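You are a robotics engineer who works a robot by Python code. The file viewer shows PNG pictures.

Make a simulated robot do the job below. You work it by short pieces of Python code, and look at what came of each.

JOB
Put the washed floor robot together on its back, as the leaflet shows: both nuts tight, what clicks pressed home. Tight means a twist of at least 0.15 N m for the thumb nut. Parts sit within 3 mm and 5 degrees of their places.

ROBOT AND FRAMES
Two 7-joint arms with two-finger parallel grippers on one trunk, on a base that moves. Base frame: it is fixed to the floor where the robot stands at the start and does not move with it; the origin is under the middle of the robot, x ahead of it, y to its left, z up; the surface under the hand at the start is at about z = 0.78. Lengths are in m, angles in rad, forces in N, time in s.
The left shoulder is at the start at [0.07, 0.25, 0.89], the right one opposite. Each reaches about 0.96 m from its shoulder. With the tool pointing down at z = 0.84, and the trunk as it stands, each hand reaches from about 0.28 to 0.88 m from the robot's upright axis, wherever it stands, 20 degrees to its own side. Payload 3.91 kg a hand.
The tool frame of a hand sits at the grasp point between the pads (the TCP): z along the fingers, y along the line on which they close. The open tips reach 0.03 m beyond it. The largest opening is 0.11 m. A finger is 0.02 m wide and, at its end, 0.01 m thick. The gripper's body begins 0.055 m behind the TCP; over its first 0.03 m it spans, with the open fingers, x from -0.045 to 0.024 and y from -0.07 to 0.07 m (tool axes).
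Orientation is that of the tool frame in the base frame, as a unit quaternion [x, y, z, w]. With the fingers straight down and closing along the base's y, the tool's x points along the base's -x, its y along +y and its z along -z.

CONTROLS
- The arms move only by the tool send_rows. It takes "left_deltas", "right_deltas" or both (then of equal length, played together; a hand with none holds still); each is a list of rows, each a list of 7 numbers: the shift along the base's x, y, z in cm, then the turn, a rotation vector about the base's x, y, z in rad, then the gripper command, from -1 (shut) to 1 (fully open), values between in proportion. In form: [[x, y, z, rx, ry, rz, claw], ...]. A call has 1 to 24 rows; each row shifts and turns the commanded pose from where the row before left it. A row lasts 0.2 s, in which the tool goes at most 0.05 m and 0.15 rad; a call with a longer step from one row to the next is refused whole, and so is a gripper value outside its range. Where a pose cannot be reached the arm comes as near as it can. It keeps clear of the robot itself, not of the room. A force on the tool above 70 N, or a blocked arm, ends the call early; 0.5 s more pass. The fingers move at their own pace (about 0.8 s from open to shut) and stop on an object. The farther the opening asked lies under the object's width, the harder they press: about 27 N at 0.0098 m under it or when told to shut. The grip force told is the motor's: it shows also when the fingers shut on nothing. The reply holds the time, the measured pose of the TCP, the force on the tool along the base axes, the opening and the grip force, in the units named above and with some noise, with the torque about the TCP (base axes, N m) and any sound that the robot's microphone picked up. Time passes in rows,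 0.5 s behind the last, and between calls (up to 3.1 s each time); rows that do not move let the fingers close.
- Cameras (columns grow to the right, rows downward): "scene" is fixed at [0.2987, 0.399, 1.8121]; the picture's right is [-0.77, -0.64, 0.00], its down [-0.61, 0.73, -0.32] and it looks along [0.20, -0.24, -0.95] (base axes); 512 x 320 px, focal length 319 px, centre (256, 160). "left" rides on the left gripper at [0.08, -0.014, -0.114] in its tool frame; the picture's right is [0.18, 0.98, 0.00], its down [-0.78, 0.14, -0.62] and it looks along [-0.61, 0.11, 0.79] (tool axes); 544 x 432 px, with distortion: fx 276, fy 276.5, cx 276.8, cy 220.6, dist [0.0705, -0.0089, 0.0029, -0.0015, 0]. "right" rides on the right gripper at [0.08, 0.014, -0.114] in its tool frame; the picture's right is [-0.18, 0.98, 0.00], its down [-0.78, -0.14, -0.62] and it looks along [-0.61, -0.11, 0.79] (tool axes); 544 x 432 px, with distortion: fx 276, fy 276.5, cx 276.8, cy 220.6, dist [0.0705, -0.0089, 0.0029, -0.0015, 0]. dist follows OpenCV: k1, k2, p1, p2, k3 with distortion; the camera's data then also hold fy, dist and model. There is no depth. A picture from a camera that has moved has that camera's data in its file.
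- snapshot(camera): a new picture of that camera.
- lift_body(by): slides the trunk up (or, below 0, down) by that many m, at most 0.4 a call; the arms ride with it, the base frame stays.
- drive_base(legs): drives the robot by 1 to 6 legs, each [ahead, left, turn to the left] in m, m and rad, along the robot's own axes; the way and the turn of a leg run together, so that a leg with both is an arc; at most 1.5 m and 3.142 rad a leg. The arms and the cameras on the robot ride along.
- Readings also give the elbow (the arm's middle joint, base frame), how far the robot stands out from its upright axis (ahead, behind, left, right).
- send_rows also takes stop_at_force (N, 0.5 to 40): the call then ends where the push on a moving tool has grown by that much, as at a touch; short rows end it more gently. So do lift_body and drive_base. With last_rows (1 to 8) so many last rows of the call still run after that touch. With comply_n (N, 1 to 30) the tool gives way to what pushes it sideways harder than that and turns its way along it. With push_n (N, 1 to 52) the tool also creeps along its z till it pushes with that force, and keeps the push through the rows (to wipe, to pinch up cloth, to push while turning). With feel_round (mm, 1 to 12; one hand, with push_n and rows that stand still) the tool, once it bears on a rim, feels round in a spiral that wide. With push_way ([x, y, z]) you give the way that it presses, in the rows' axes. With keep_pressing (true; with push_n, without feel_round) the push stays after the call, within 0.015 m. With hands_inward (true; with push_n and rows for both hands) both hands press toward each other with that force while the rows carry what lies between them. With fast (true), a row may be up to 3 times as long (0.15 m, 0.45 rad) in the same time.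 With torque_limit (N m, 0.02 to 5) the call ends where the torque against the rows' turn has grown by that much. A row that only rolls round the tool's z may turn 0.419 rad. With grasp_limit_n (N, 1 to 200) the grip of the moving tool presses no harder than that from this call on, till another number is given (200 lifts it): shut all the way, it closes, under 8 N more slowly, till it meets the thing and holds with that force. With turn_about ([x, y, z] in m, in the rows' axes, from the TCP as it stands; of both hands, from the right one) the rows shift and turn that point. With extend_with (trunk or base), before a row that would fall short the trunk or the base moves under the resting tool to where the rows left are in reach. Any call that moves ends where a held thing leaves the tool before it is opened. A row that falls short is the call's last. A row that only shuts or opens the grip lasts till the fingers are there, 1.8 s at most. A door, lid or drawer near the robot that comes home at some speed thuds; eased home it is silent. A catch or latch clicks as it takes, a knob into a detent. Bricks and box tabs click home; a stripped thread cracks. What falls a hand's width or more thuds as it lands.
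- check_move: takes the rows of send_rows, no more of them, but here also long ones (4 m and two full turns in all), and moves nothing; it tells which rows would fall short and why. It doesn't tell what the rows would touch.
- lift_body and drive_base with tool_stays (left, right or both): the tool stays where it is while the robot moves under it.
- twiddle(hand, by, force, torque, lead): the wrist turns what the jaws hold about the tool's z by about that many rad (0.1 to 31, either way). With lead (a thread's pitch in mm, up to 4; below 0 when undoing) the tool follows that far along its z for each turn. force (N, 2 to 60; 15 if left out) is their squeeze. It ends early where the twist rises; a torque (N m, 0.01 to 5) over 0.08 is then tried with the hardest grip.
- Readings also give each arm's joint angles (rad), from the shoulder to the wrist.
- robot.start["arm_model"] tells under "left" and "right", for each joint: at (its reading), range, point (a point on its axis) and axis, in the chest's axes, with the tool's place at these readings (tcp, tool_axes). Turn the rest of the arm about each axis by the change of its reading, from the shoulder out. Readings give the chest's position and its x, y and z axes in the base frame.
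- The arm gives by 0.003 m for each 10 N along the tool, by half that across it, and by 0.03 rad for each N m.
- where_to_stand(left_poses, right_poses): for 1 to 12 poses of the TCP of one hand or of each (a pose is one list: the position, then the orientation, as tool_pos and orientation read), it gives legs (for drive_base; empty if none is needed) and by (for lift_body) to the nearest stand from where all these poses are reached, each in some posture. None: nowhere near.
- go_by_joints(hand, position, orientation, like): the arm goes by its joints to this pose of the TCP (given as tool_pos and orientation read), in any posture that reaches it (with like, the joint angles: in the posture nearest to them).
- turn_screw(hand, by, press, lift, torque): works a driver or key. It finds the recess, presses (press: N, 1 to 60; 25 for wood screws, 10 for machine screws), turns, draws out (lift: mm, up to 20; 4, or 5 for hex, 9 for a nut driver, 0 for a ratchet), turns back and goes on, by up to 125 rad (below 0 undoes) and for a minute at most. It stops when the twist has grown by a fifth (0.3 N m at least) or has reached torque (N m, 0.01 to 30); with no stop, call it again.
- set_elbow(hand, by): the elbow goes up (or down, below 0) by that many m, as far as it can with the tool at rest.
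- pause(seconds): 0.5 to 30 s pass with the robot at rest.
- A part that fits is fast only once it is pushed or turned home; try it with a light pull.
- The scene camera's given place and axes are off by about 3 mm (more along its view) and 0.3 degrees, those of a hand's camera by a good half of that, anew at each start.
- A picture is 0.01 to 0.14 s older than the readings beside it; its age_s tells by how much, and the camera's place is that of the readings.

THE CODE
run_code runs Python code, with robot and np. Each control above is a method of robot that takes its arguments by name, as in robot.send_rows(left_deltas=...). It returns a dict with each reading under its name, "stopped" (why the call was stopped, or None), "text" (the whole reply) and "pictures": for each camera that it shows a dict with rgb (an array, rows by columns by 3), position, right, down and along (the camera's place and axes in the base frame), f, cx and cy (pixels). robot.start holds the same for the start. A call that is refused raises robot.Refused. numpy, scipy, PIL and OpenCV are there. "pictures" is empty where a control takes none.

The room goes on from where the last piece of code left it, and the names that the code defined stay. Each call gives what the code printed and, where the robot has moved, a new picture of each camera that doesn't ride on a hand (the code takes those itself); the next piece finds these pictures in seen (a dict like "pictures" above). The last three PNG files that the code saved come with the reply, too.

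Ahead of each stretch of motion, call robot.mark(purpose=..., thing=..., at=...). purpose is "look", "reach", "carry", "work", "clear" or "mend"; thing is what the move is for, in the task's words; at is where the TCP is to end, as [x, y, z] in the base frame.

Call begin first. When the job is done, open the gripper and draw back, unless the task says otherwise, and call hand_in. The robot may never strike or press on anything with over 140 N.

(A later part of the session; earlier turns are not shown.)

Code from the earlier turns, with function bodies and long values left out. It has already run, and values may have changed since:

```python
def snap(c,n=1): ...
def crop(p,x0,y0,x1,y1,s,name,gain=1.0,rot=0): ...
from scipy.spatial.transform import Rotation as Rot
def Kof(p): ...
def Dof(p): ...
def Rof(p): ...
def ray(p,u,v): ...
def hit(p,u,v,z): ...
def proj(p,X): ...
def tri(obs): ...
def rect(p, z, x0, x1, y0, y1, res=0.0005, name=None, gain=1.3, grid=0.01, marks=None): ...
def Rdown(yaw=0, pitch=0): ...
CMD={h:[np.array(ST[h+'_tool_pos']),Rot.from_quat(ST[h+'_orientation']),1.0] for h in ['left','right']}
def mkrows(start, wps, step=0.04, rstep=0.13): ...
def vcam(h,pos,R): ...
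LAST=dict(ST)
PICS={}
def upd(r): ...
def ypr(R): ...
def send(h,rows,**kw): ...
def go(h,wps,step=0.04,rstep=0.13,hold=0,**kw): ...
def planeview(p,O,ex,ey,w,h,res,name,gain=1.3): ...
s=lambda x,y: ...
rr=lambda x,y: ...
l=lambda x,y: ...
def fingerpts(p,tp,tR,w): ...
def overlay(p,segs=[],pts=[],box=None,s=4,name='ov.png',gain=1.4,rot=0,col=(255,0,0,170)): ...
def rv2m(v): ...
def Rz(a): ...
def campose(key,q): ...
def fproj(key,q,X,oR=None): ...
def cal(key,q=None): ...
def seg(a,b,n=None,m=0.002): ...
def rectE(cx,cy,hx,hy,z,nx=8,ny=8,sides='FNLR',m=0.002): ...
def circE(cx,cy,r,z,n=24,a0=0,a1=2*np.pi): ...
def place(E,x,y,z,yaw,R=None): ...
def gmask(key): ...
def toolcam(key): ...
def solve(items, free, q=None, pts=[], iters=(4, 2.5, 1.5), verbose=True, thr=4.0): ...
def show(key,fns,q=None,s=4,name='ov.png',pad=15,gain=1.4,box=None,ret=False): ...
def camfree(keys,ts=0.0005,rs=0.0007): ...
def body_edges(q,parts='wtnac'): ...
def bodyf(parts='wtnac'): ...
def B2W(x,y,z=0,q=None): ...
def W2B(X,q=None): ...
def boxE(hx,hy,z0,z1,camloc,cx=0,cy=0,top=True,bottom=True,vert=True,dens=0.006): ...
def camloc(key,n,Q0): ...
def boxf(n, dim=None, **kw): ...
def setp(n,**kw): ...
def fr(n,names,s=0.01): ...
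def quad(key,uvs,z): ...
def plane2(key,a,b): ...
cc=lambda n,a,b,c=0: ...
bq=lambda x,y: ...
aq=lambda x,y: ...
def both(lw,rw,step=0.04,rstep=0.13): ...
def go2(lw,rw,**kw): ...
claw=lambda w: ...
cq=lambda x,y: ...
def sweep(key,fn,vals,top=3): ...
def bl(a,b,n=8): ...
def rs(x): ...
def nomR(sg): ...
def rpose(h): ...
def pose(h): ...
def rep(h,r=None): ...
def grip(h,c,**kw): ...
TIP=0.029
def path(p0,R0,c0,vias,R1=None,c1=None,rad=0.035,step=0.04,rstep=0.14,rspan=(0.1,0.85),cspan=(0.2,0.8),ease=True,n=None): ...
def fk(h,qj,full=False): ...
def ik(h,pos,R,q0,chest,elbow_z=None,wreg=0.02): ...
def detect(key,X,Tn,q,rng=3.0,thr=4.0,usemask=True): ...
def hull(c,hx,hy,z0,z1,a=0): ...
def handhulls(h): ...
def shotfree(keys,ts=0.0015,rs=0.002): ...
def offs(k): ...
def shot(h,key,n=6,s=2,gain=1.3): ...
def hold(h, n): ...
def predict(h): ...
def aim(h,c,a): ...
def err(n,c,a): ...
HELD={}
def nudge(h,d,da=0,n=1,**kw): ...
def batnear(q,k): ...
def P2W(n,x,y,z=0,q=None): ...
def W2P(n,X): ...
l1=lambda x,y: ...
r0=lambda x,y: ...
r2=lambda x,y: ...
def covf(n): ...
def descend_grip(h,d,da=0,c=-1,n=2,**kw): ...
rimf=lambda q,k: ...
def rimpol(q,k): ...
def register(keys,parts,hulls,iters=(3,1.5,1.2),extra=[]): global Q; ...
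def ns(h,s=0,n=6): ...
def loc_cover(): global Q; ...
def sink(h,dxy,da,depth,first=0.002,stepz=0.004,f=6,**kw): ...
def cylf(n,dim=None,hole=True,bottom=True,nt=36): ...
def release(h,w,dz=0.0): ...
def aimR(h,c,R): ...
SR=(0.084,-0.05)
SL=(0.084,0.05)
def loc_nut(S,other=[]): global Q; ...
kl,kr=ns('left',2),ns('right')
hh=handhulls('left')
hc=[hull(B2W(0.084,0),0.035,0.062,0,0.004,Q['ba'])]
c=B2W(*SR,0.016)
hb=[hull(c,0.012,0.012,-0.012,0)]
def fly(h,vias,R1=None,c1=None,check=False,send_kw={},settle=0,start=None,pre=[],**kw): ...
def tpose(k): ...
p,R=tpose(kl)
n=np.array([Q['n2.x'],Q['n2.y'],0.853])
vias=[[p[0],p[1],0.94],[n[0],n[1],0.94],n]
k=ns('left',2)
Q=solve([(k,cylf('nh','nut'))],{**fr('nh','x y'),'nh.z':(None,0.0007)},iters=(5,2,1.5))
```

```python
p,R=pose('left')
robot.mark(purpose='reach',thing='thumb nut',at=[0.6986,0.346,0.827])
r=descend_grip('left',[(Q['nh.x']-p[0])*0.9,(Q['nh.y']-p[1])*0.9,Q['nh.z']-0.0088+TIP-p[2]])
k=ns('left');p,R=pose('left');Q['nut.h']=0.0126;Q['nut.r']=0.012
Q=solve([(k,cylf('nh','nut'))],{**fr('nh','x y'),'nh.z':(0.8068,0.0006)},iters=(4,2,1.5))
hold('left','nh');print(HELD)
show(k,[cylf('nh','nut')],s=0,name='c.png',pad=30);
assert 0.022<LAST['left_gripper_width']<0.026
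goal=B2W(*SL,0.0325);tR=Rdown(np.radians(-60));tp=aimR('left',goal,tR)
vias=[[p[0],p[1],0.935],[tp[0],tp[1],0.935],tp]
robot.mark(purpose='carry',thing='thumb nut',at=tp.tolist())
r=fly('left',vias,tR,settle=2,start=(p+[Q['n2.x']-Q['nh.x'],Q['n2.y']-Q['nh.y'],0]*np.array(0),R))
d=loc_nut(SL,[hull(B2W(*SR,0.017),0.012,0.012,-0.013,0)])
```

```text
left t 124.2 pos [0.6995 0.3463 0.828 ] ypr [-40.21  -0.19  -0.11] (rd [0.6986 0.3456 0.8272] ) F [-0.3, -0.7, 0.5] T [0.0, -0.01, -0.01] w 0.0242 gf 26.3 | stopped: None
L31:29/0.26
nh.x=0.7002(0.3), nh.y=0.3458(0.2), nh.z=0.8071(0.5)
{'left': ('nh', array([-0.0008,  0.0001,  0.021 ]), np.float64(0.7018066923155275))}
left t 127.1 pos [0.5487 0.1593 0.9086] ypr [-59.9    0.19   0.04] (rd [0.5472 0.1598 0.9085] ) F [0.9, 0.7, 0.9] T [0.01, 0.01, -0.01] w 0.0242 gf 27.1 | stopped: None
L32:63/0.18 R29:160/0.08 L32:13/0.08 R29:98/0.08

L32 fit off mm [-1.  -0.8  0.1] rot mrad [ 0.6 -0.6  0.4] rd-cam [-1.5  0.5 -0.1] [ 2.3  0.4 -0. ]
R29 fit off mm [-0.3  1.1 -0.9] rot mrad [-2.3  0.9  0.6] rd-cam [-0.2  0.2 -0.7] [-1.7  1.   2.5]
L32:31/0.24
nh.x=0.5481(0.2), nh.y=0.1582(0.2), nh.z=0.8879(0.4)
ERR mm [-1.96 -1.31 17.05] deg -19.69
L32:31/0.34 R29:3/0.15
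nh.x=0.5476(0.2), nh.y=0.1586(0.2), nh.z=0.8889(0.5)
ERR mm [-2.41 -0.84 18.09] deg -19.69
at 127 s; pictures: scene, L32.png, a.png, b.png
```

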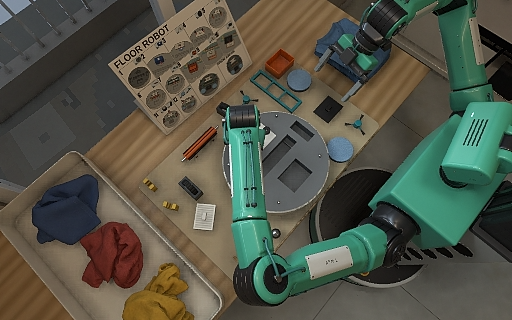

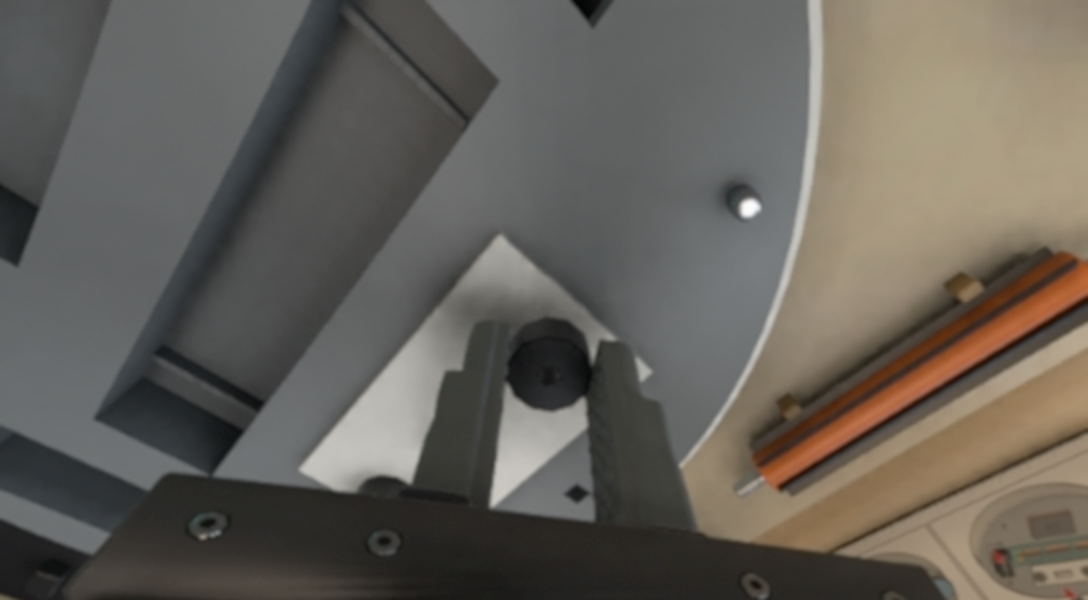

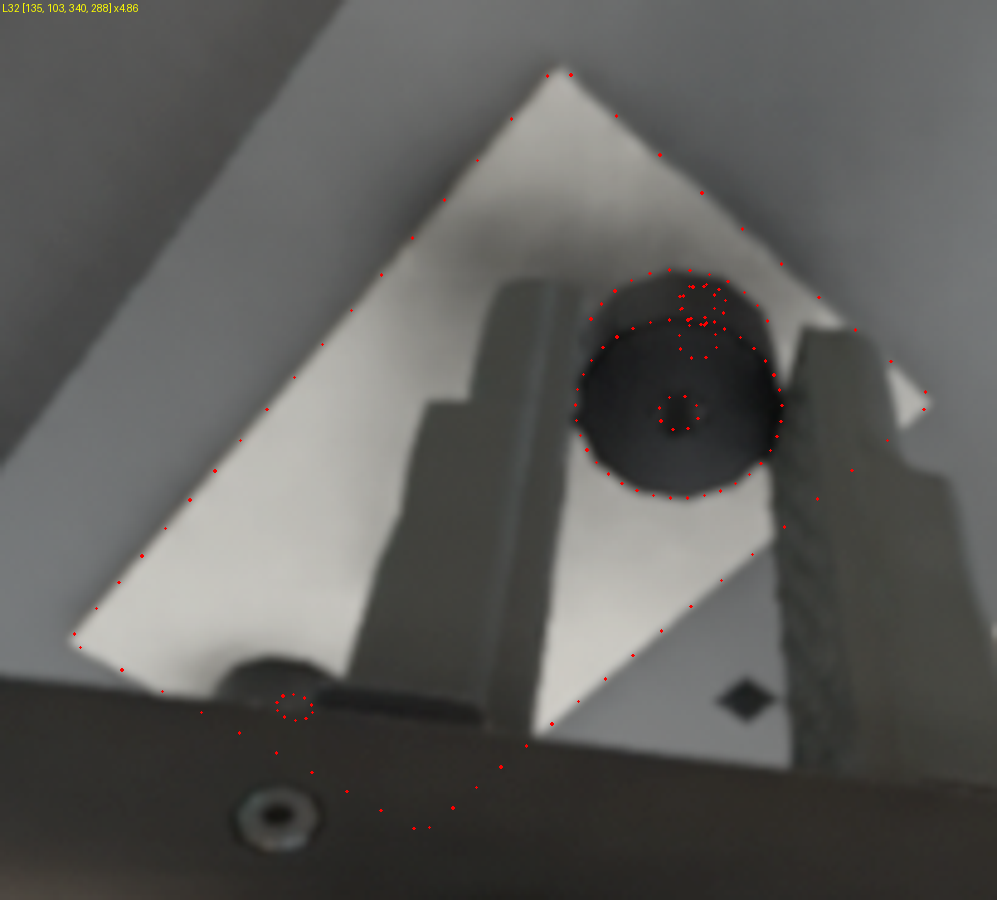

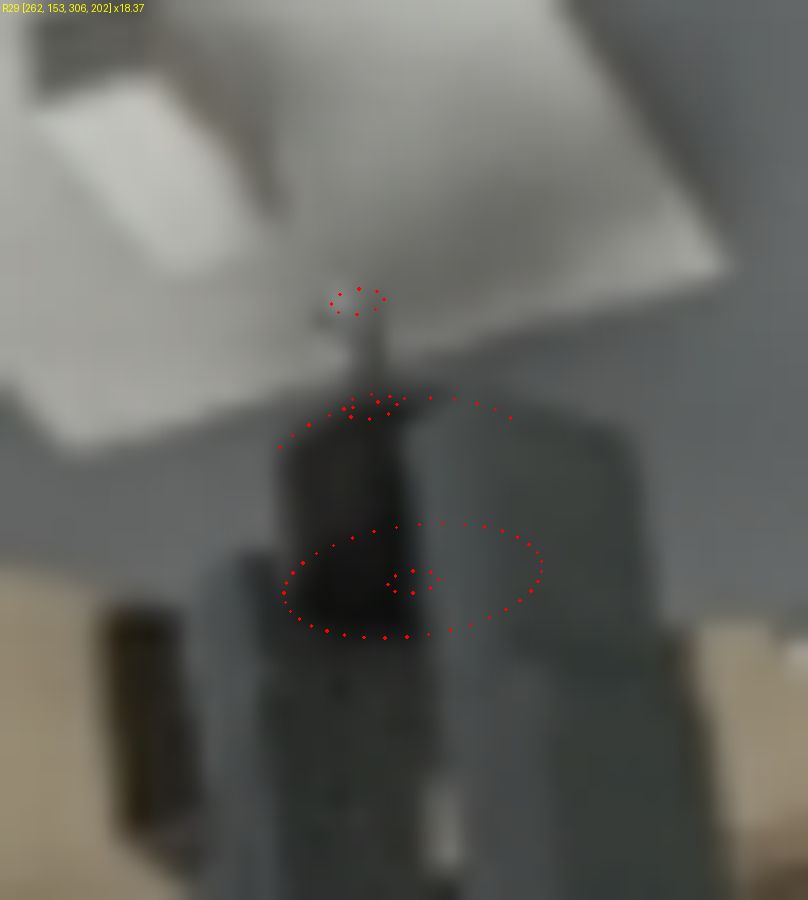

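```python
robot.mark(purpose='carry',thing='thumb nut',at=[0.550,0.1595,0.896])
r=sink('left',[0.002,0.0013],0,0.016,first=0.0015,stepz=0.002,f=3)
d=loc_nut(SL,[hull(B2W(*SR,0.017),0.012,0.012,-0.013,0)])
```

```text
left t 129.7 pos [0.5506 0.1612 0.8951] ypr [-59.82   0.18   0.04] (rd [0.5504 0.1604 0.8957] ) F [-0.8, 0.9, 0.0] T [0.0, 0.04, 0.03] w 0.0242 gf 27.0 | stopped: stopped in row 10 (left hand): the force on the tool changed by as much as was asked; the commanded pose now lies on the row's line, as far along as the tool got
   >> stopped in row 10 (left hand): the force on the tool changed by as much as was asked; the commanded pose now lies on the row's line, as far along as the tool got
L33:47/0.29 R30:160/0.07 L33:13/0.09 R30:98/0.07

L33 fit off mm [-0.8 -1.8  0. ] rot mrad [ 0.4 -0.1  0.3] rd-cam [-0.2 -0.8  0.6] [ 2.5  0.5 -1.5]
R30 fit off mm [-0.1  1.1 -1. ] rot mrad [-2.4  0.9  0.9] rd-cam [-0.1  0.1 -0.7] [-1.7  0.9  2.5]
L33:31/0.23
nh.x=0.5501(0.2), nh.y=0.1590(0.2), nh.z=0.8742(0.4)
ERR mm [ 0.05 -0.44  3.38] deg -19.6
L33:31/0.24 R30:3/0.05
nh.x=0.5497(0.2), nh.y=0.1595(0.2), nh.z=0.8752(0.4)
ERR mm [-0.32  0.03  4.38] deg -19.6
at 130 s; pictures: scene, L33.png, a.png, b.png
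```

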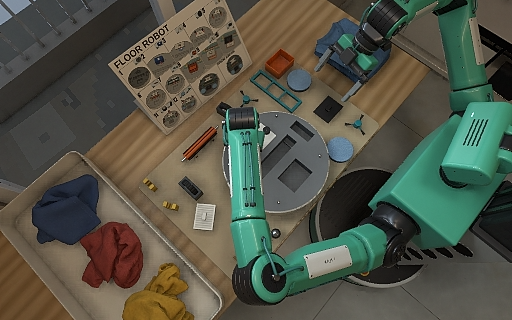

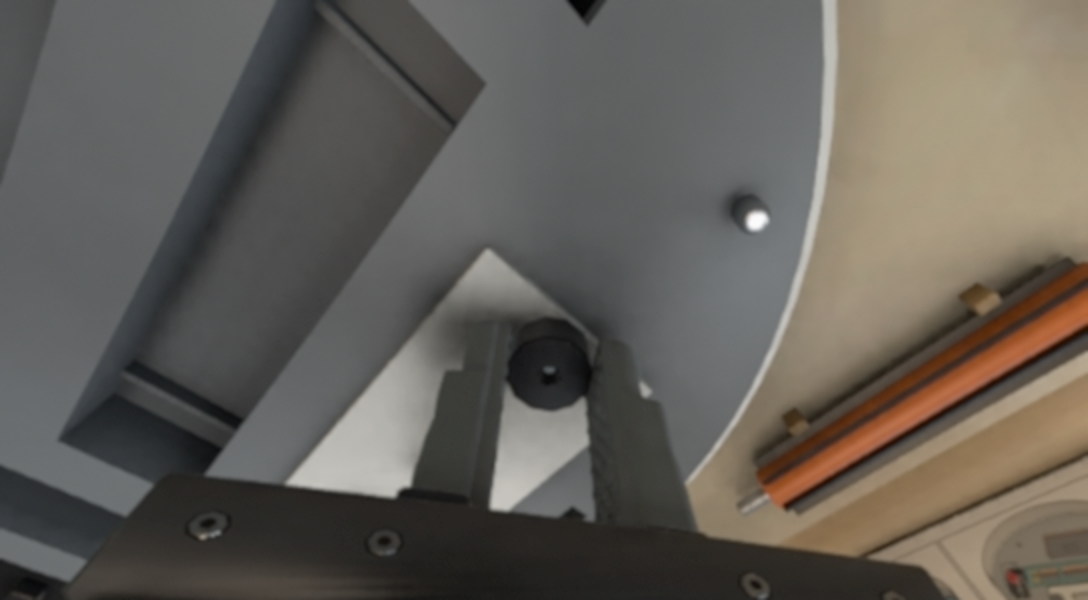

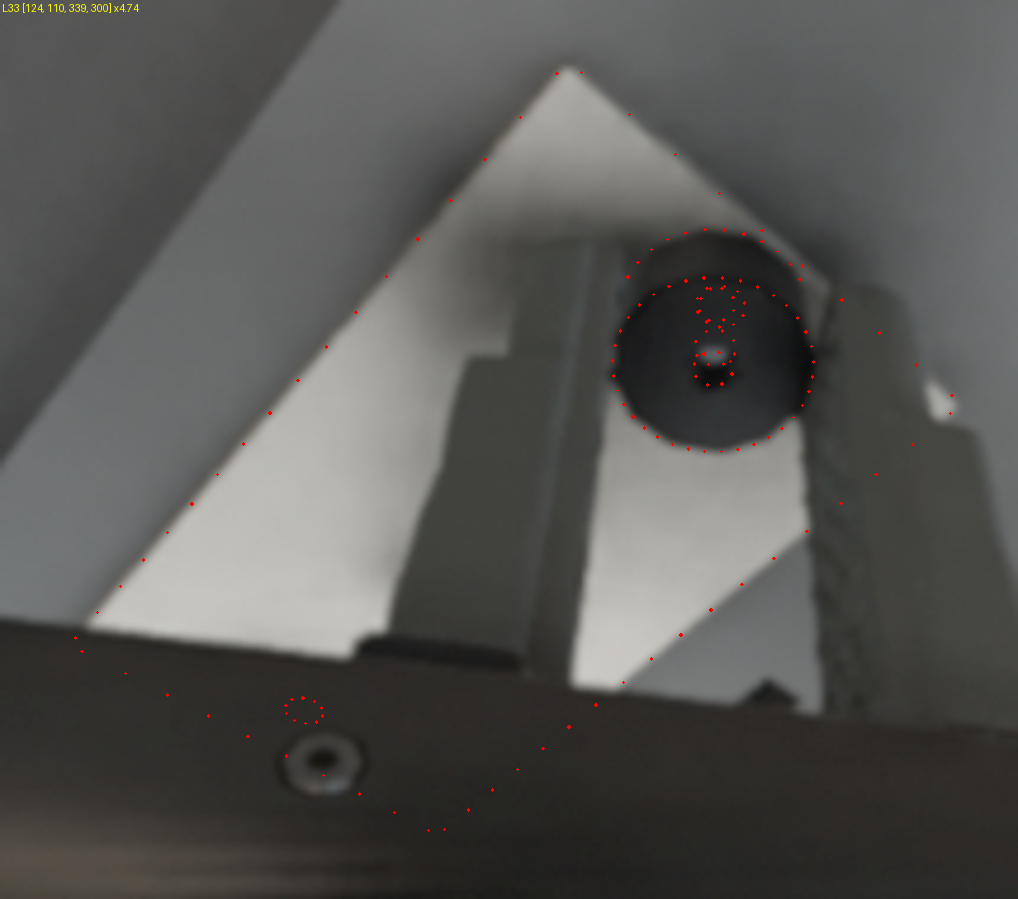

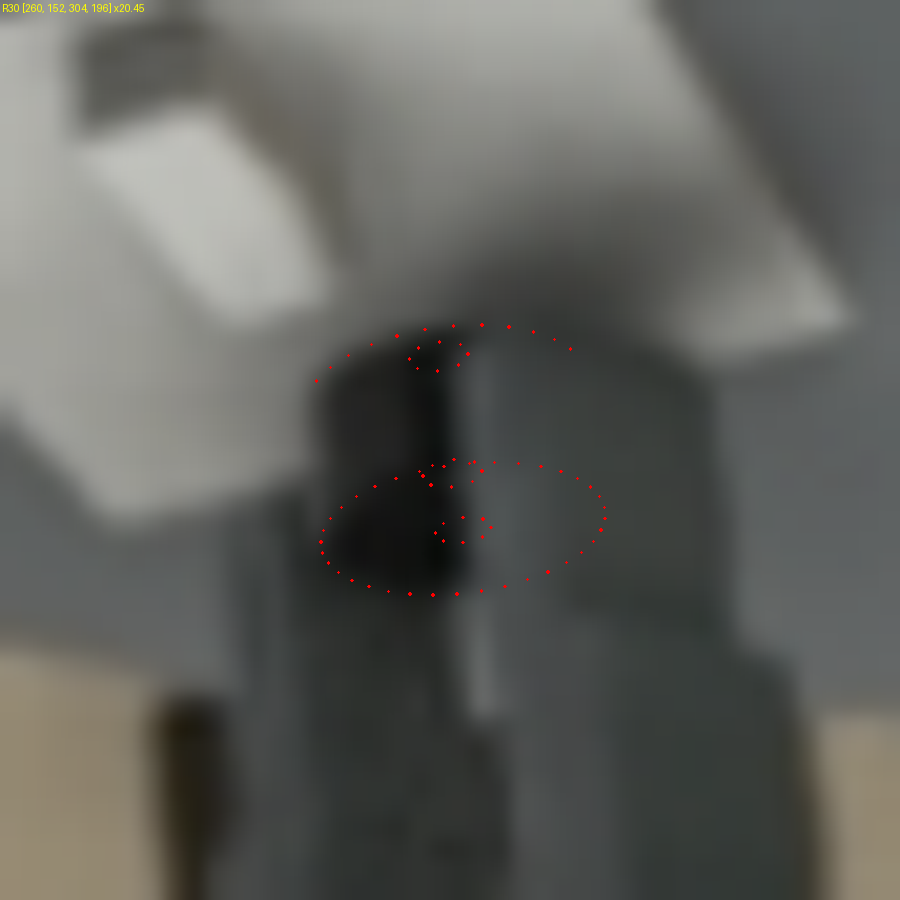

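```python
robot.mark(purpose='work',thing='thumb nut',at=[0.550,0.1595,0.893])
r=robot.twiddle(hand='left',by=31,force=15,torque=0.22,lead=0.8);upd(r);rep('left',r)
print(LAST['left_joint angles']);CMD['left'][2]=claw(LAST['left_gripper_width'])
kl,kr=ns('left',2),ns('right');crop(PICS[kr],220,110,340,210,8,'c.png',1.5)
hh=handhulls('left');c=B2W(*SL,0.0167);hb=[hull(c,0.012,0.012,-0.012,0),hull(B2W(*SR,0.017),0.012,0.012,-0.013,0)]
register([kl,kr],'wtnc',{kl:hb+hc,kr:hb+hh+hc})
setp('nl',x=c[0],y=c[1],z=c[2],a=0)
Q=solve([(kl,cylf('nl','nut')),(kr,cylf('nl','nut',hole=False,bottom=False),hh)],fr('nl','x y z'),iters=(3,1.5,1.5));err('nl',B2W(*SL,0.0),0)
show(kl,[cylf('nl','nut')],s=0,name='a.png');
```

```text
left t 202.8 pos [0.5514 0.1596 0.8929] ypr [-53.38   0.99  -0.07] (rd [0.5517 0.16   0.8923] ) F [0.0, 0.2, 0.0] T [-0.03, 0.01, 0.02] w 0.0375 gf 0.1 | stopped: the twist at the wrist rose to the torque asked for
   >> fingers rolled: 19.321 / strokes: 9 / stopped: the twist at the wrist rose to the torque asked for
[-0.49, 2.424, 0.59, 1.813, 2.267, -1.358, -0.248]
L34:45/0.31 R31:160/0.08 L34:12/0.17 R31:97/0.08

L34 fit off mm [-1.1 -0.8 -1.3] rot mrad [ 0.3 -0.7  2.1] rd-cam [ 0.3  0.4 -0.6] [0.3 2.  0.8]
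R31 fit off mm [-0.2  1.1 -1. ] rot mrad [-2.3  0.9  1.1] rd-cam [-0.2  0.2 -0.8] [-1.8  1.   2.5]
L34:50/0.25 R31:0/0.00
nl.x=0.5499(0.3), nl.y=0.1593(0.3), nl.z=0.8726(0.7)
ERR mm [-0.15 -0.11 16.76] deg 0.0
at 203 s; pictures: scene, L34.png, c.png, a.png
```

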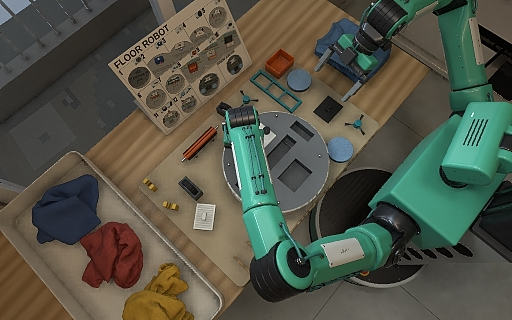

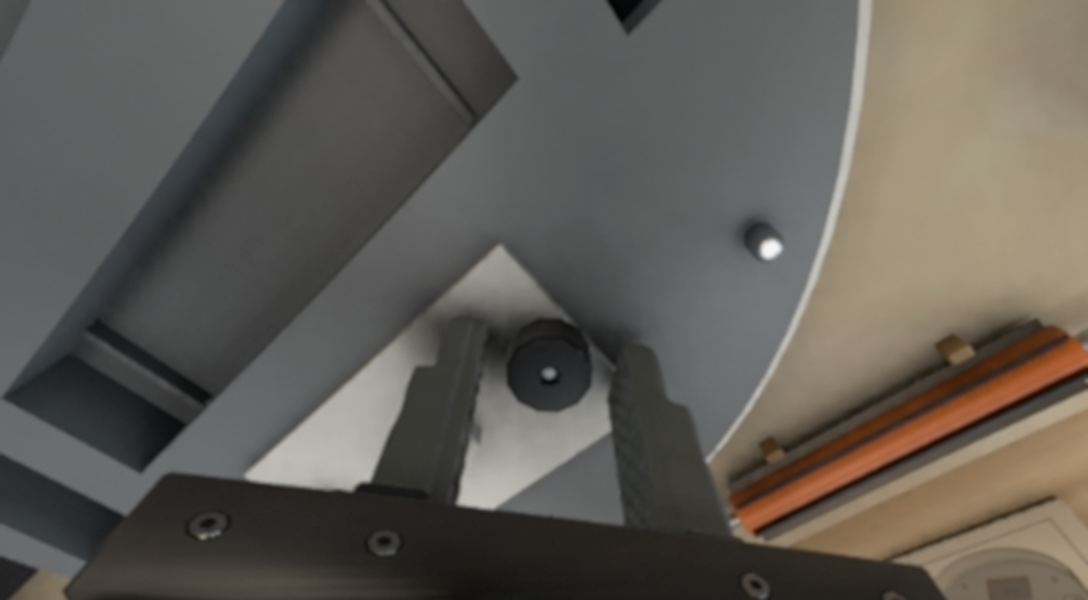

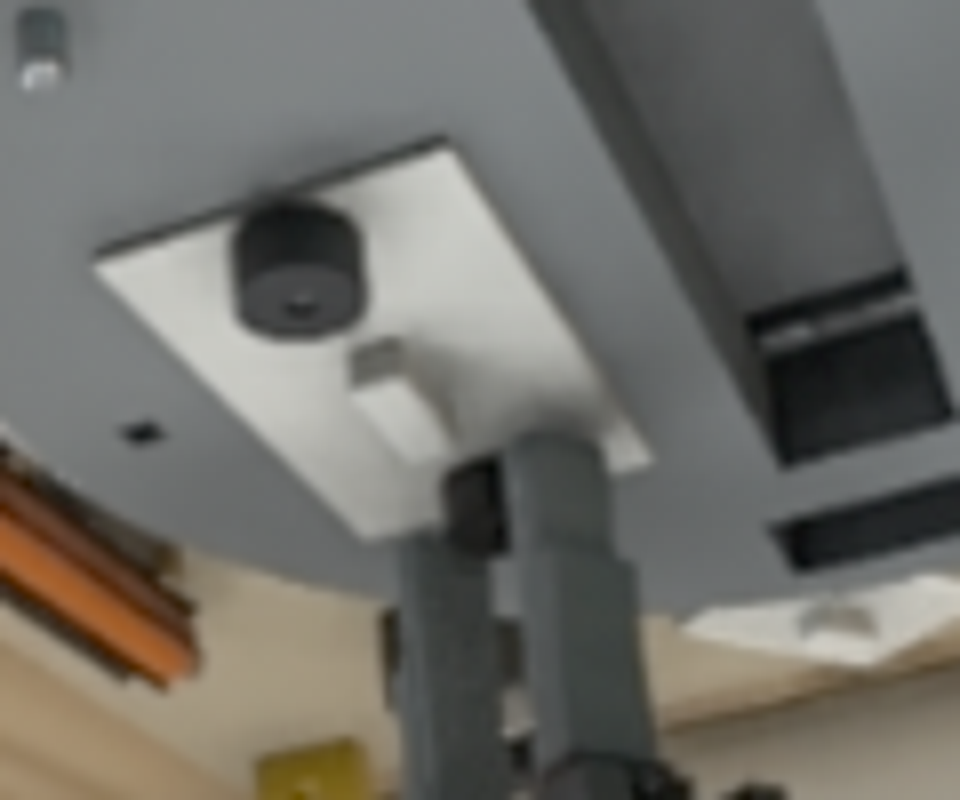

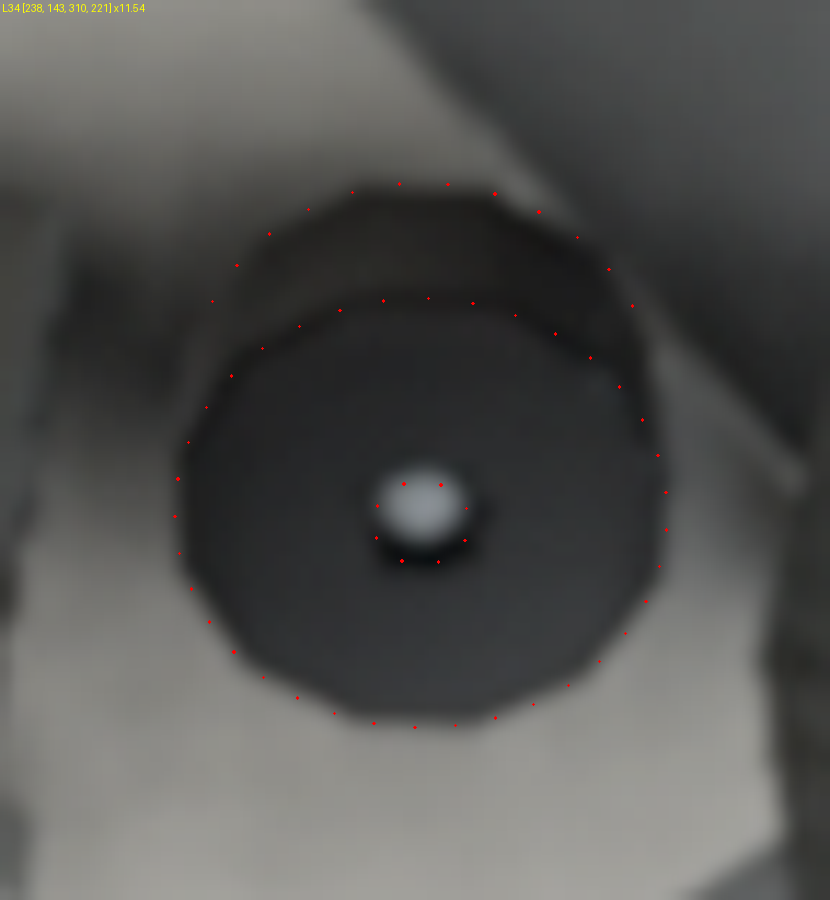

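```python
crop(PICS['L30'],375,85,465,200,9,'a.png',1.2)
crop(PICS['R0'],470,140,544,240,10,'b.png',1.2)
crop(PICS['L32'],40,0,260,250,4,'c.png',1.6)
```

```text
at 203 s; pictures: a.png, b.png, c.png
```

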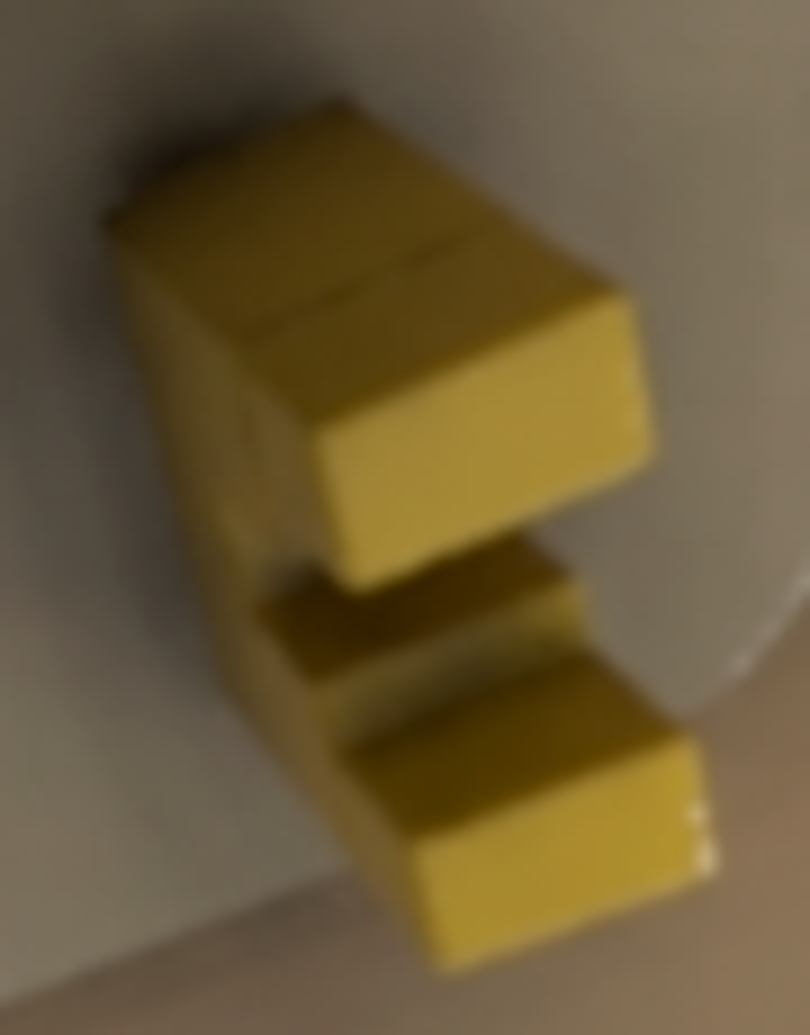

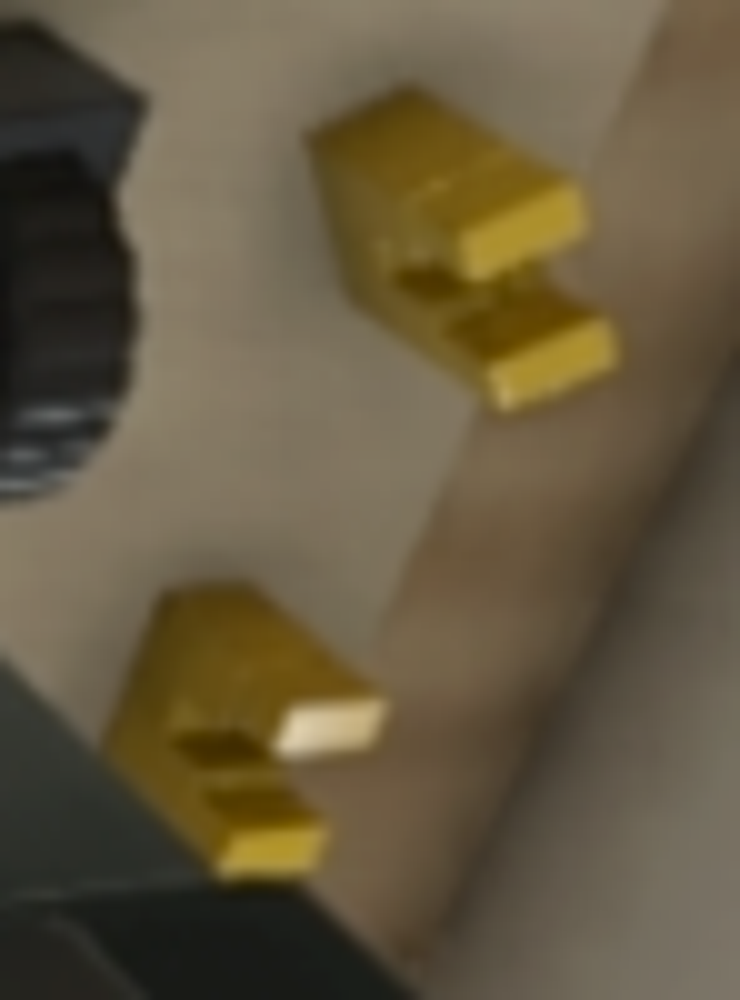

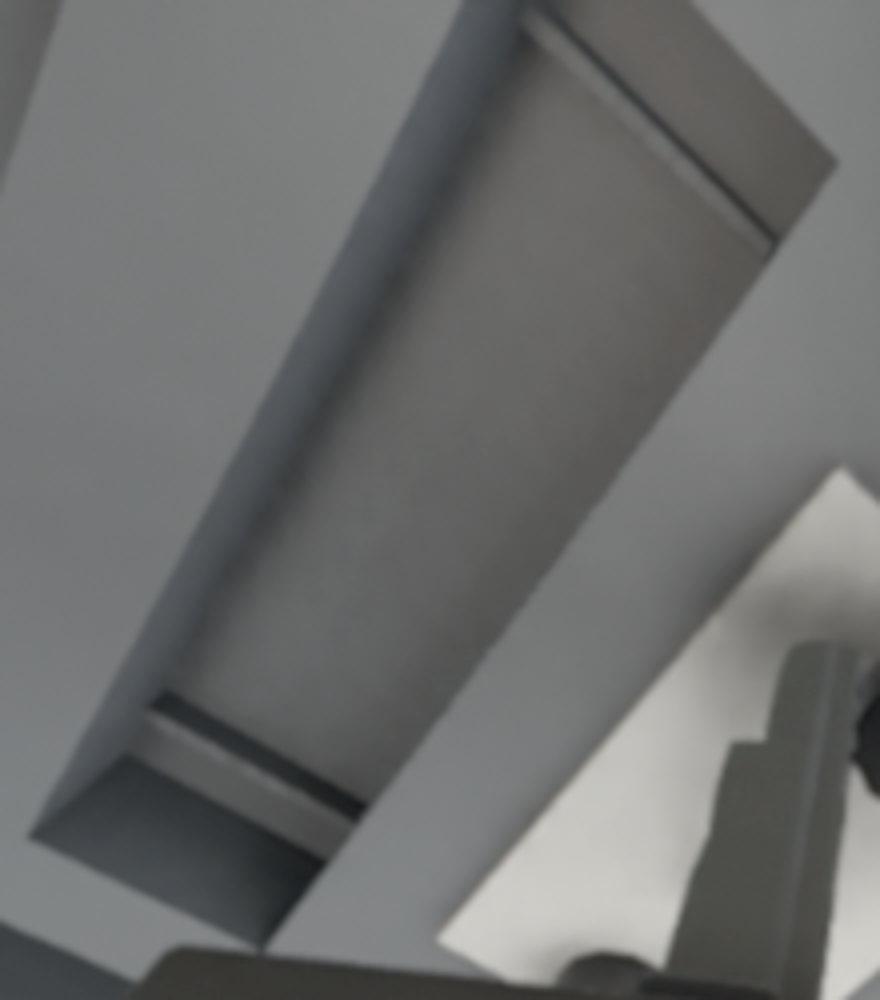

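```python
setp('brg',hx=0.0195,hy=0.008,h=0.04,ix=0.008)
setp('g2',x=0.722,y=0.427,z=0.834,a=-0.03);setp('g1',x=0.62,y=0.434,z=0.834,a=0.35)
bp=lambda n,a,b,c=0,inner=False:(lambda q:P2W(n,a*(q['brg.ix'] if inner else q['brg.hx']),b*q['brg.hy'],-c*q['brg.h'],q))
a9=lambda x,y:(375+x/9,85+y/9);b10=lambda x,y:(470+x/10,140+y/10);c10=lambda x,y:(464+x/10,85+y/10)
pts=[('L30',bp('g2',-1,-1),*a9(313,432),1),('L30',bp('g2',-1,1),*a9(632,290),1),('L30',bp('g2',-1,1,0,1),*a9(658,457),1),('L30',bp('g2',-1,-1,0,1),*a9(352,597),1),
('L30',bp('g2',1,-1,0,1),*a9(412,843),1),('L30',bp('g2',1,1,0,1),*a9(697,730),1),('L30',bp('g2',1,1),*a9(718,868),1),('L30',bp('g2',1,-1),*a9(443,975),1),
('L30',bp('g2',-1,-1,1),*a9(100,222),1),('L30',bp('g2',-1,1,1),*a9(345,95),1),
('R0',bp('g2',-1,-1),*b10(290,704),1),('R0',bp('g2',-1,1),*b10(390,697),1),('R0',bp('g2',1,-1),*b10(213,882),1),('R0',bp('g2',1,1),*b10(315,875),1),('R0',bp('g2',-1,-1,1),*b10(162,587),1),('R0',bp('g2',-1,1,1),*b10(250,578),1),
('R0',bp('g1',-1,-1),*b10(455,230),1),('R0',bp('g1',-1,1),*b10(578,177),1),('R0',bp('g1',1,-1),*b10(500,412),1),('R0',bp('g1',1,1),*b10(622,363),1),('R0',bp('g1',-1,-1,1),*b10(303,135),1),('R0',bp('g1',-1,1,1),*b10(415,82),1),
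('L1',bp('g1',-1,1),*c10(583,527),1),('L1',bp('g1',-1,-1),*c10(543,717),1),('L1',bp('g1',-1,1,1),*c10(272,357),1),('L1',bp('g1',-1,-1,1),*c10(238,520),1),('L1',bp('g1',-1,1,0,1),*c10(767,478),1)]
Q=solve([],{**fr('g1','x y z a'),**fr('g2','x y z a'),**fr('brg','hx hy h ix')},pts=pts,iters=(1,))
def brgf(n):
    Q0=dict(Q)
    def f(q,k):
        cl=camloc(k,n,Q0);hx,hy,ix,h=q['brg.hx'],q['brg.hy'],q['brg.ix'],q['brg.h'];E=[]
        for s_ in(-1,1): E+=rectE(s_*(hx+ix)/2,0,(hx-ix)/2,hy,0,4,5)
        vis={'F':cl[0]>0.0195,'N':cl[0]<-0.0195,'L':cl[1]>0.008,'R':cl[1]<-0.008};sides=''.join(s for s in'FNLR' if vis[s])
        if sides:E+=rectE(0,0,hx,hy,-h,8,5,sides)
        for a,sa in((1,'F'),(-1,'N')):
            for b,sb in((1,'L'),(-1,'R')):
                if vis[sa] or vis[sb]: E+=[seg([a*hx,b*hy,-h],[a*hx,b*hy,0],5)]
        return place(E,q[n+'.x'],q[n+'.y'],q[n+'.z'],q[n+'.a'])
    return f
Q=solve([('L30',brgf('g2')),('R0',brgf('g2')),('S1',brgf('g2')),('R0',brgf('g1')),('L1',brgf('g1')),('S1',brgf('g1'))],{**fr('g1','x y z a'),**fr('g2','x y z a'),**fr('brg','hx hy h ix')},iters=(2,1.5))
# slot steps on the far ear, side y=-hy
p=cal('L30')
def onplane(p,u,v,O,nrm):
    d=ray(p,u,v);return p['position']+d*((O-p['position'])@nrm)/(d@nrm)
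for uv in[(255,610),(313,687),(340,757),(412,843)]: print(W2P('g2',onplane(p,*a9(*uv),P2W('g2',0,-Q['brg.hy']),Rz(Q['g2.a'])[:,1])))
p=cal('L32');c4=lambda x,y:(40+x/4,y/4)
for uv in[(168,690),(146,708),(126,752),(535,2),(520,25)]: print('rib',W2B(onplane(p,*c4(*uv),B2W(Q['tx']-Q['thx'],0),Rz(Q['ba'])[:,0])))
ys=np.arange(0.06,0.09,0.0001)
for k in['L32','L5','R0']:
  for sg in(1,-1): print(k,sg,[(z,sweep(k,lambda y:bl([0.0,sg*y,z],[0.012,sg*y,z]),ys,3)) for z in(-0.022,)])
```

```text
pts [[-0.1, 0.1], [-0.4, -0.2], [-0.4, 0.6], [-0.1, -0.4], [-0.0, 0.1], [-0.0, 0.2], [0.2, 0.3], [0.1, -0.1], [0.1, -0.0], [0.6, 0.2], [0.2, 0.0], [0.2, -0.3], [0.6, -0.7], [-0.1, -0.9], [-0.0, -0.0], [0.5, -0.1], [0.2, 0.4], [0.1, 0.1], [0.2, 0.1], [-0.3, -0.2], [-0.2, -0.2], [-0.3, -0.3], [0.6, -0.2], [-0.3, 0.1], [-0.4, -0.6], [-0.1, 0.7], [0.1, 0.0]]
g1.x=0.6277(0.5), g1.y=0.4338(0.4), g1.z=0.8312(0.6), g1.a=0.4526(20.7), g2.x=0.7285(0.9), g2.y=0.4292(0.4), g2.z=0.8297(1.2), g2.a=-0.0336(8.7), brg.hx=0.0200(0.3), brg.hy=0.0079(0.1), brg.h=0.0381(0.7), brg.ix=0.0093(0.3)
L30:55/0.13 R0:0/0.00 S1:64/0.12 R0:60/0.13 L1:40/0.12 S1:64/0.19
g1.x=0.6274(0.2), g1.y=0.4334(0.1), g1.z=0.8314(0.2), g1.a=0.4455(7.3), g2.x=0.7261(0.5), g2.y=0.4281(0.2), g2.z=0.8333(0.7), g2.a=-0.0354(3.8), brg.hx=0.0196(0.1), brg.hy=0.0077(0.1), brg.h=0.0387(0.3), brg.ix=0.0091(0.1)
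[ 0.0036 -0.0077 -0.0228]
[ 0.0045 -0.0077 -0.0131]
[ 0.0088 -0.0077 -0.0109]
[ 0.0086 -0.0077  0.0003]
rib [-0.0123 -0.0734 -0.0337]
rib [-0.0123 -0.073  -0.026 ]
rib [-0.0123 -0.0895 -0.0298]
rib [-0.0123  0.0713 -0.0282]
rib [-0.0123  0.0681 -0.0267]
L32 1 [(-0.022, [(0.0721, 5.3), (0.0736, 3.9), (0.0866, 3.4)])]
L32 -1 [(-0.022, [(0.0627, 2.1), (0.0689, 2.8), (0.0817, 1.9)])]
L5 1 [(-0.022, [(0.0719, 4.3), (0.0733, 2.8), (0.0876, 5.0)])]
L5 -1 [(-0.022, [(0.0643, 1.4), (0.0689, 1.8), (0.0836, 0.5)])]
R0 1 [(-0.022, [(0.0673, 2.5), (0.0695, 3.4), (0.0874, 2.4)])]
R0 -1 [(-0.022, [(0.0695, 1.1), (0.0722, 1.3), (0.0882, 0.5)])]
at 203 s; pictures: none, as the robot has not moved
```

```python
p,R=tpose(kl);n=np.array([Q['g1.x'],Q['g1.y'],0.873])
vias=[[p[0],p[1],0.935],[n[0],n[1],0.935],n]
robot.mark(purpose='reach',thing='yellow bearing',at=n.tolist())
r=fly('left',vias,Rdown(-np.pi/2+Q['g1.a']),claw(0.056),start=(p,R),settle=1,cspan=(0.3,0.8))
k=ns('left',2)
setp('gh',x=Q['g1.x'],y=Q['g1.y'],z=0.832,a=Q['g1.a'])
Q=solve([(k,brgf('gh'))],{**fr('gh','x y a'),'gh.z':(None,0.001)},iters=(5,2,1.5))
show(k,[brgf('gh')],s=0,name='b.png');
```

```text
left t 205.9 pos [0.6281 0.4343 0.8728] ypr [-64.37  -0.04   0.  ] (rd [0.627  0.4354 0.8727] ) F [0.3, 0.2, 0.5] T [0.03, 0.0, 0.02] w 0.0557 gf 0.1 | stopped: None
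L35:44/0.25
gh.x=0.6279(0.2), gh.y=0.4345(0.3), gh.a=0.4431(8.5), gh.z=0.8328(0.6)
at 206 s; pictures: scene, L35.png, b.png
```

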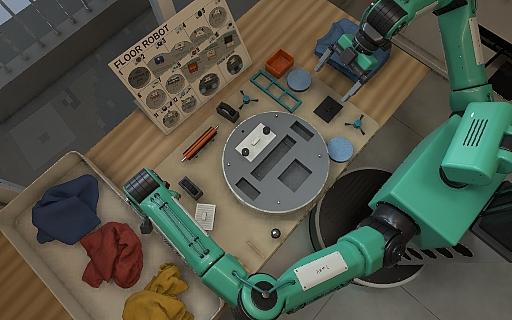

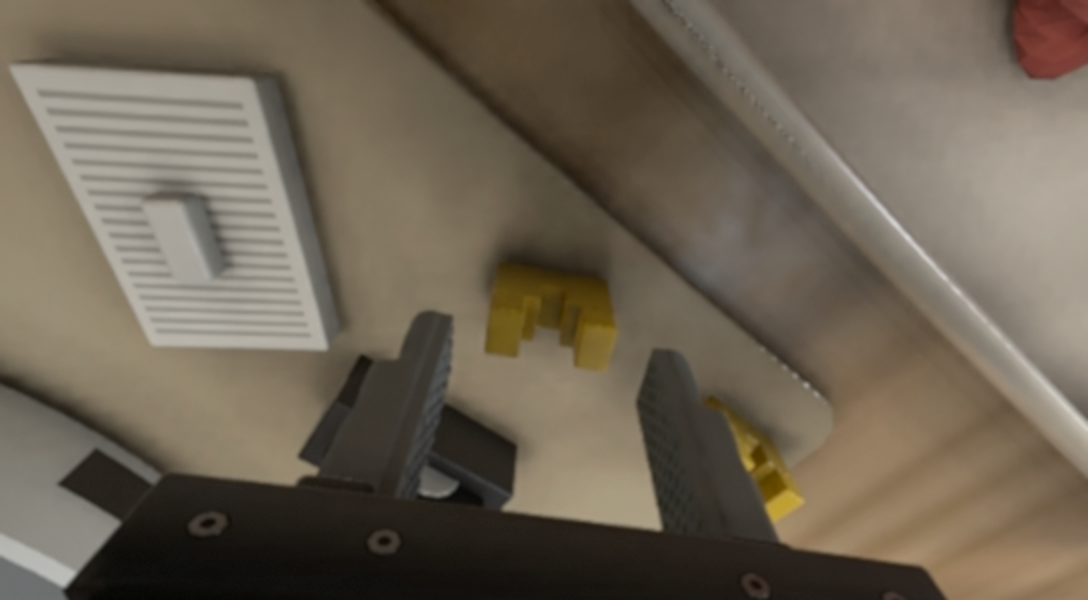

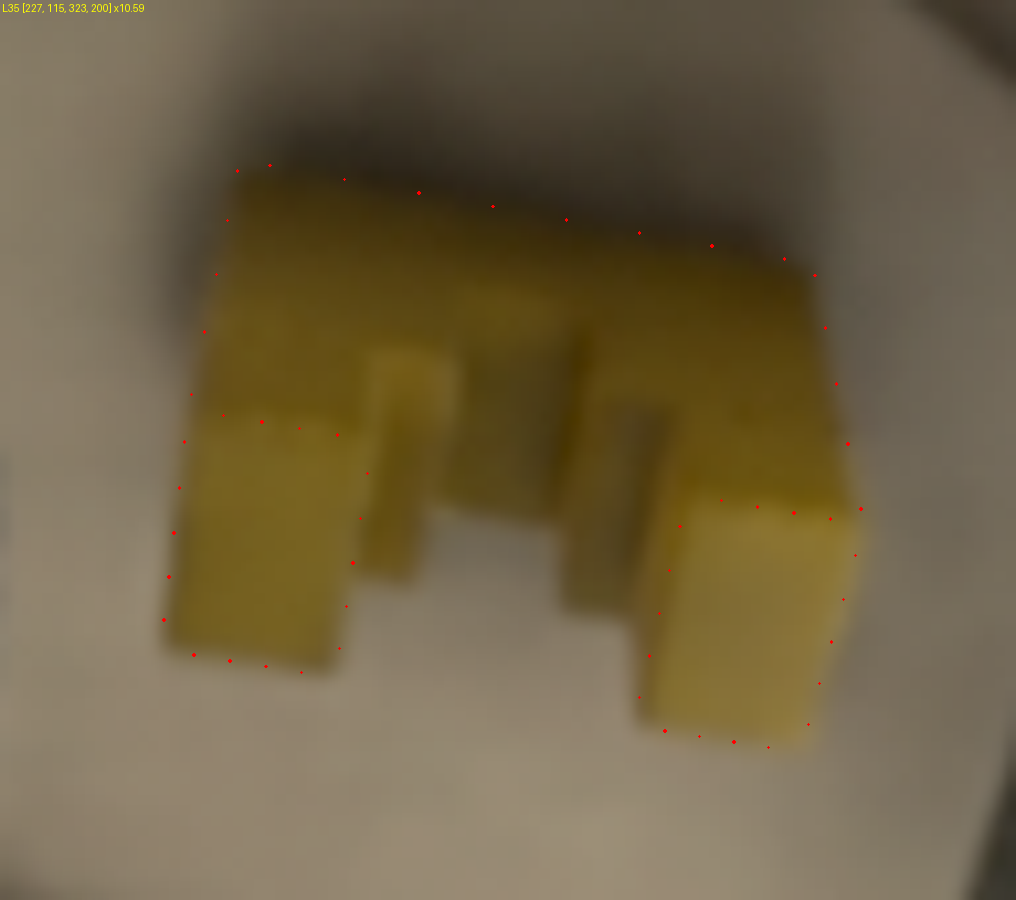

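```python
def tilted(f,n):
    Q.setdefault(n+'.rx',0.);Q.setdefault(n+'.ry',0.)
    def g(q,k):
        X,Tn=f(q,k);R=rv2m([q[n+'.rx'],q[n+'.ry'],0]);c=np.array([q[n+'.x'],q[n+'.y'],q[n+'.z']]);return (X-c)@R.T+c,Tn@R.T
    return g
def tfree(n,s=0.008): return {n+'.rx':(0,s),n+'.ry':(0,s)}
p,R=pose('left')
robot.mark(purpose='reach',thing='yellow bearing',at=[0.6279,0.4345,0.854])
r=descend_grip('left',[(Q['gh.x']-p[0]),(Q['gh.y']-p[1]),Q['gh.z']-0.008+TIP-p[2]])
k=ns('left');p,R=pose('left')
Q=solve([(k,brgf('gh'))],{**fr('gh','x y a'),'gh.z':(0.8325,0.001)},iters=(4,2,1.5))
hold('left','gh');print(HELD)
assert 0.037<LAST['left_gripper_width']<0.042
GY=0.0806
goal=B2W(Q['tx'],-GY,0.0435);tp,tR=aim('left',goal,Q['ba'])
vias=[[p[0],p[1],0.955],[tp[0],tp[1],0.955],tp]
robot.mark(purpose='carry',thing='yellow bearing',at=tp.tolist())
r=fly('left',vias,tR,settle=2)
PLACED=[hull(B2W(0.084,0),0.035,0.062,0,0.004,Q['ba']),hull(B2W(*SR,0.017),0.012,0.012,-0.013,0),hull(B2W(*SL,0.017),0.012,0.012,-0.013,0)]
def loc_brg(sg):
    global Q
    kl,kr=ns('left',2),ns('right')
    c=predict('left');hb=[hull(c,0.0196,0.0078,-0.0387,0,Q['ba'])];hh=handhulls('left')
    register([kl,kr],'wtnc',{kl:hb+PLACED,kr:hb+hh+PLACED},extra=[(kl,covf('c3'),hb+PLACED[1:])])
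    Q['gh.rx']=0;Q['gh.ry']=0
    f=tilted(brgf('gh'),'gh')
    Q=solve([(kl,f),(kr,f,hh)],{**fr('gh','x y z a'),**tfree('gh',0.015)},iters=(4,2,1.5));g=B2W(Q['tx'],sg*GY,0.010);d,da=err('gh',g,Q['ba'])
    db=d+rv2m([Q['gh.rx'],Q['gh.ry'],0])@[0,0,-0.0387]+[0,0,0.0387];print('bottom err',db*1000)
    show(kl,[f,bodyf('t')],s=0,name='a.png');show(kr,[f],s=0,name='b.png');return db,da
d,da=loc_brg(-1)
```

```text
left t 207.8 pos [0.6277 0.4354 0.854 ] ypr [-64.35   0.02  -0.01] (rd [0.6278 0.4347 0.8533] ) F [-0.2, -1.3, -0.1] T [0.02, 0.03, 0.01] w 0.0389 gf 27.2 | stopped: None
L36:22/0.12
gh.x=0.6276(0.3), gh.y=0.4350(0.4), gh.a=0.4407(11.3), gh.z=0.8325(0.7)
{'left': ('gh', array([-0.0003, -0.0002,  0.0215]), np.float64(1.5639195750638972))}
left t 211.8 pos [0.4707 0.0328 0.921 ] ypr [-91.95  -0.02  -0.17] (rd [0.4697 0.0317 0.9212] ) F [-0.5, -0.6, 0.4] T [0.0, -0.01, 0.0] w 0.0389 gf 27.0 | stopped: None
L37:45/0.07 R32:92/0.08 L37:32/0.18 R32:86/0.08 L37:26/0.08

L37 fit off mm [-2.5 -1.4  1. ] rot mrad [-1.4 -1.4 -0.6] rd-cam [-1.  -1.1  0.2] [-1.1  1.3  0. ]
R32 fit off mm [-0.3  1.1 -1.1] rot mrad [-2.2  0.9  0.8] rd-cam [-0.2  0.2 -0.8] [-3.   0.3  0.5]
L37:34/0.21 R32:33/0.14
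gh.x=0.4685(0.1), gh.y=0.0307(0.2), gh.z=0.9007(0.2), gh.a=-0.0411(9.0), gh.rx=0.0066(6.4), gh.ry=0.0008(6.0)
ERR mm [-0.24 -1.36 34.82] deg -0.04
bottom err [-0.269  -1.1092 34.822 ]
at 212 s; pictures: scene, L37.png, a.png, b.png
```

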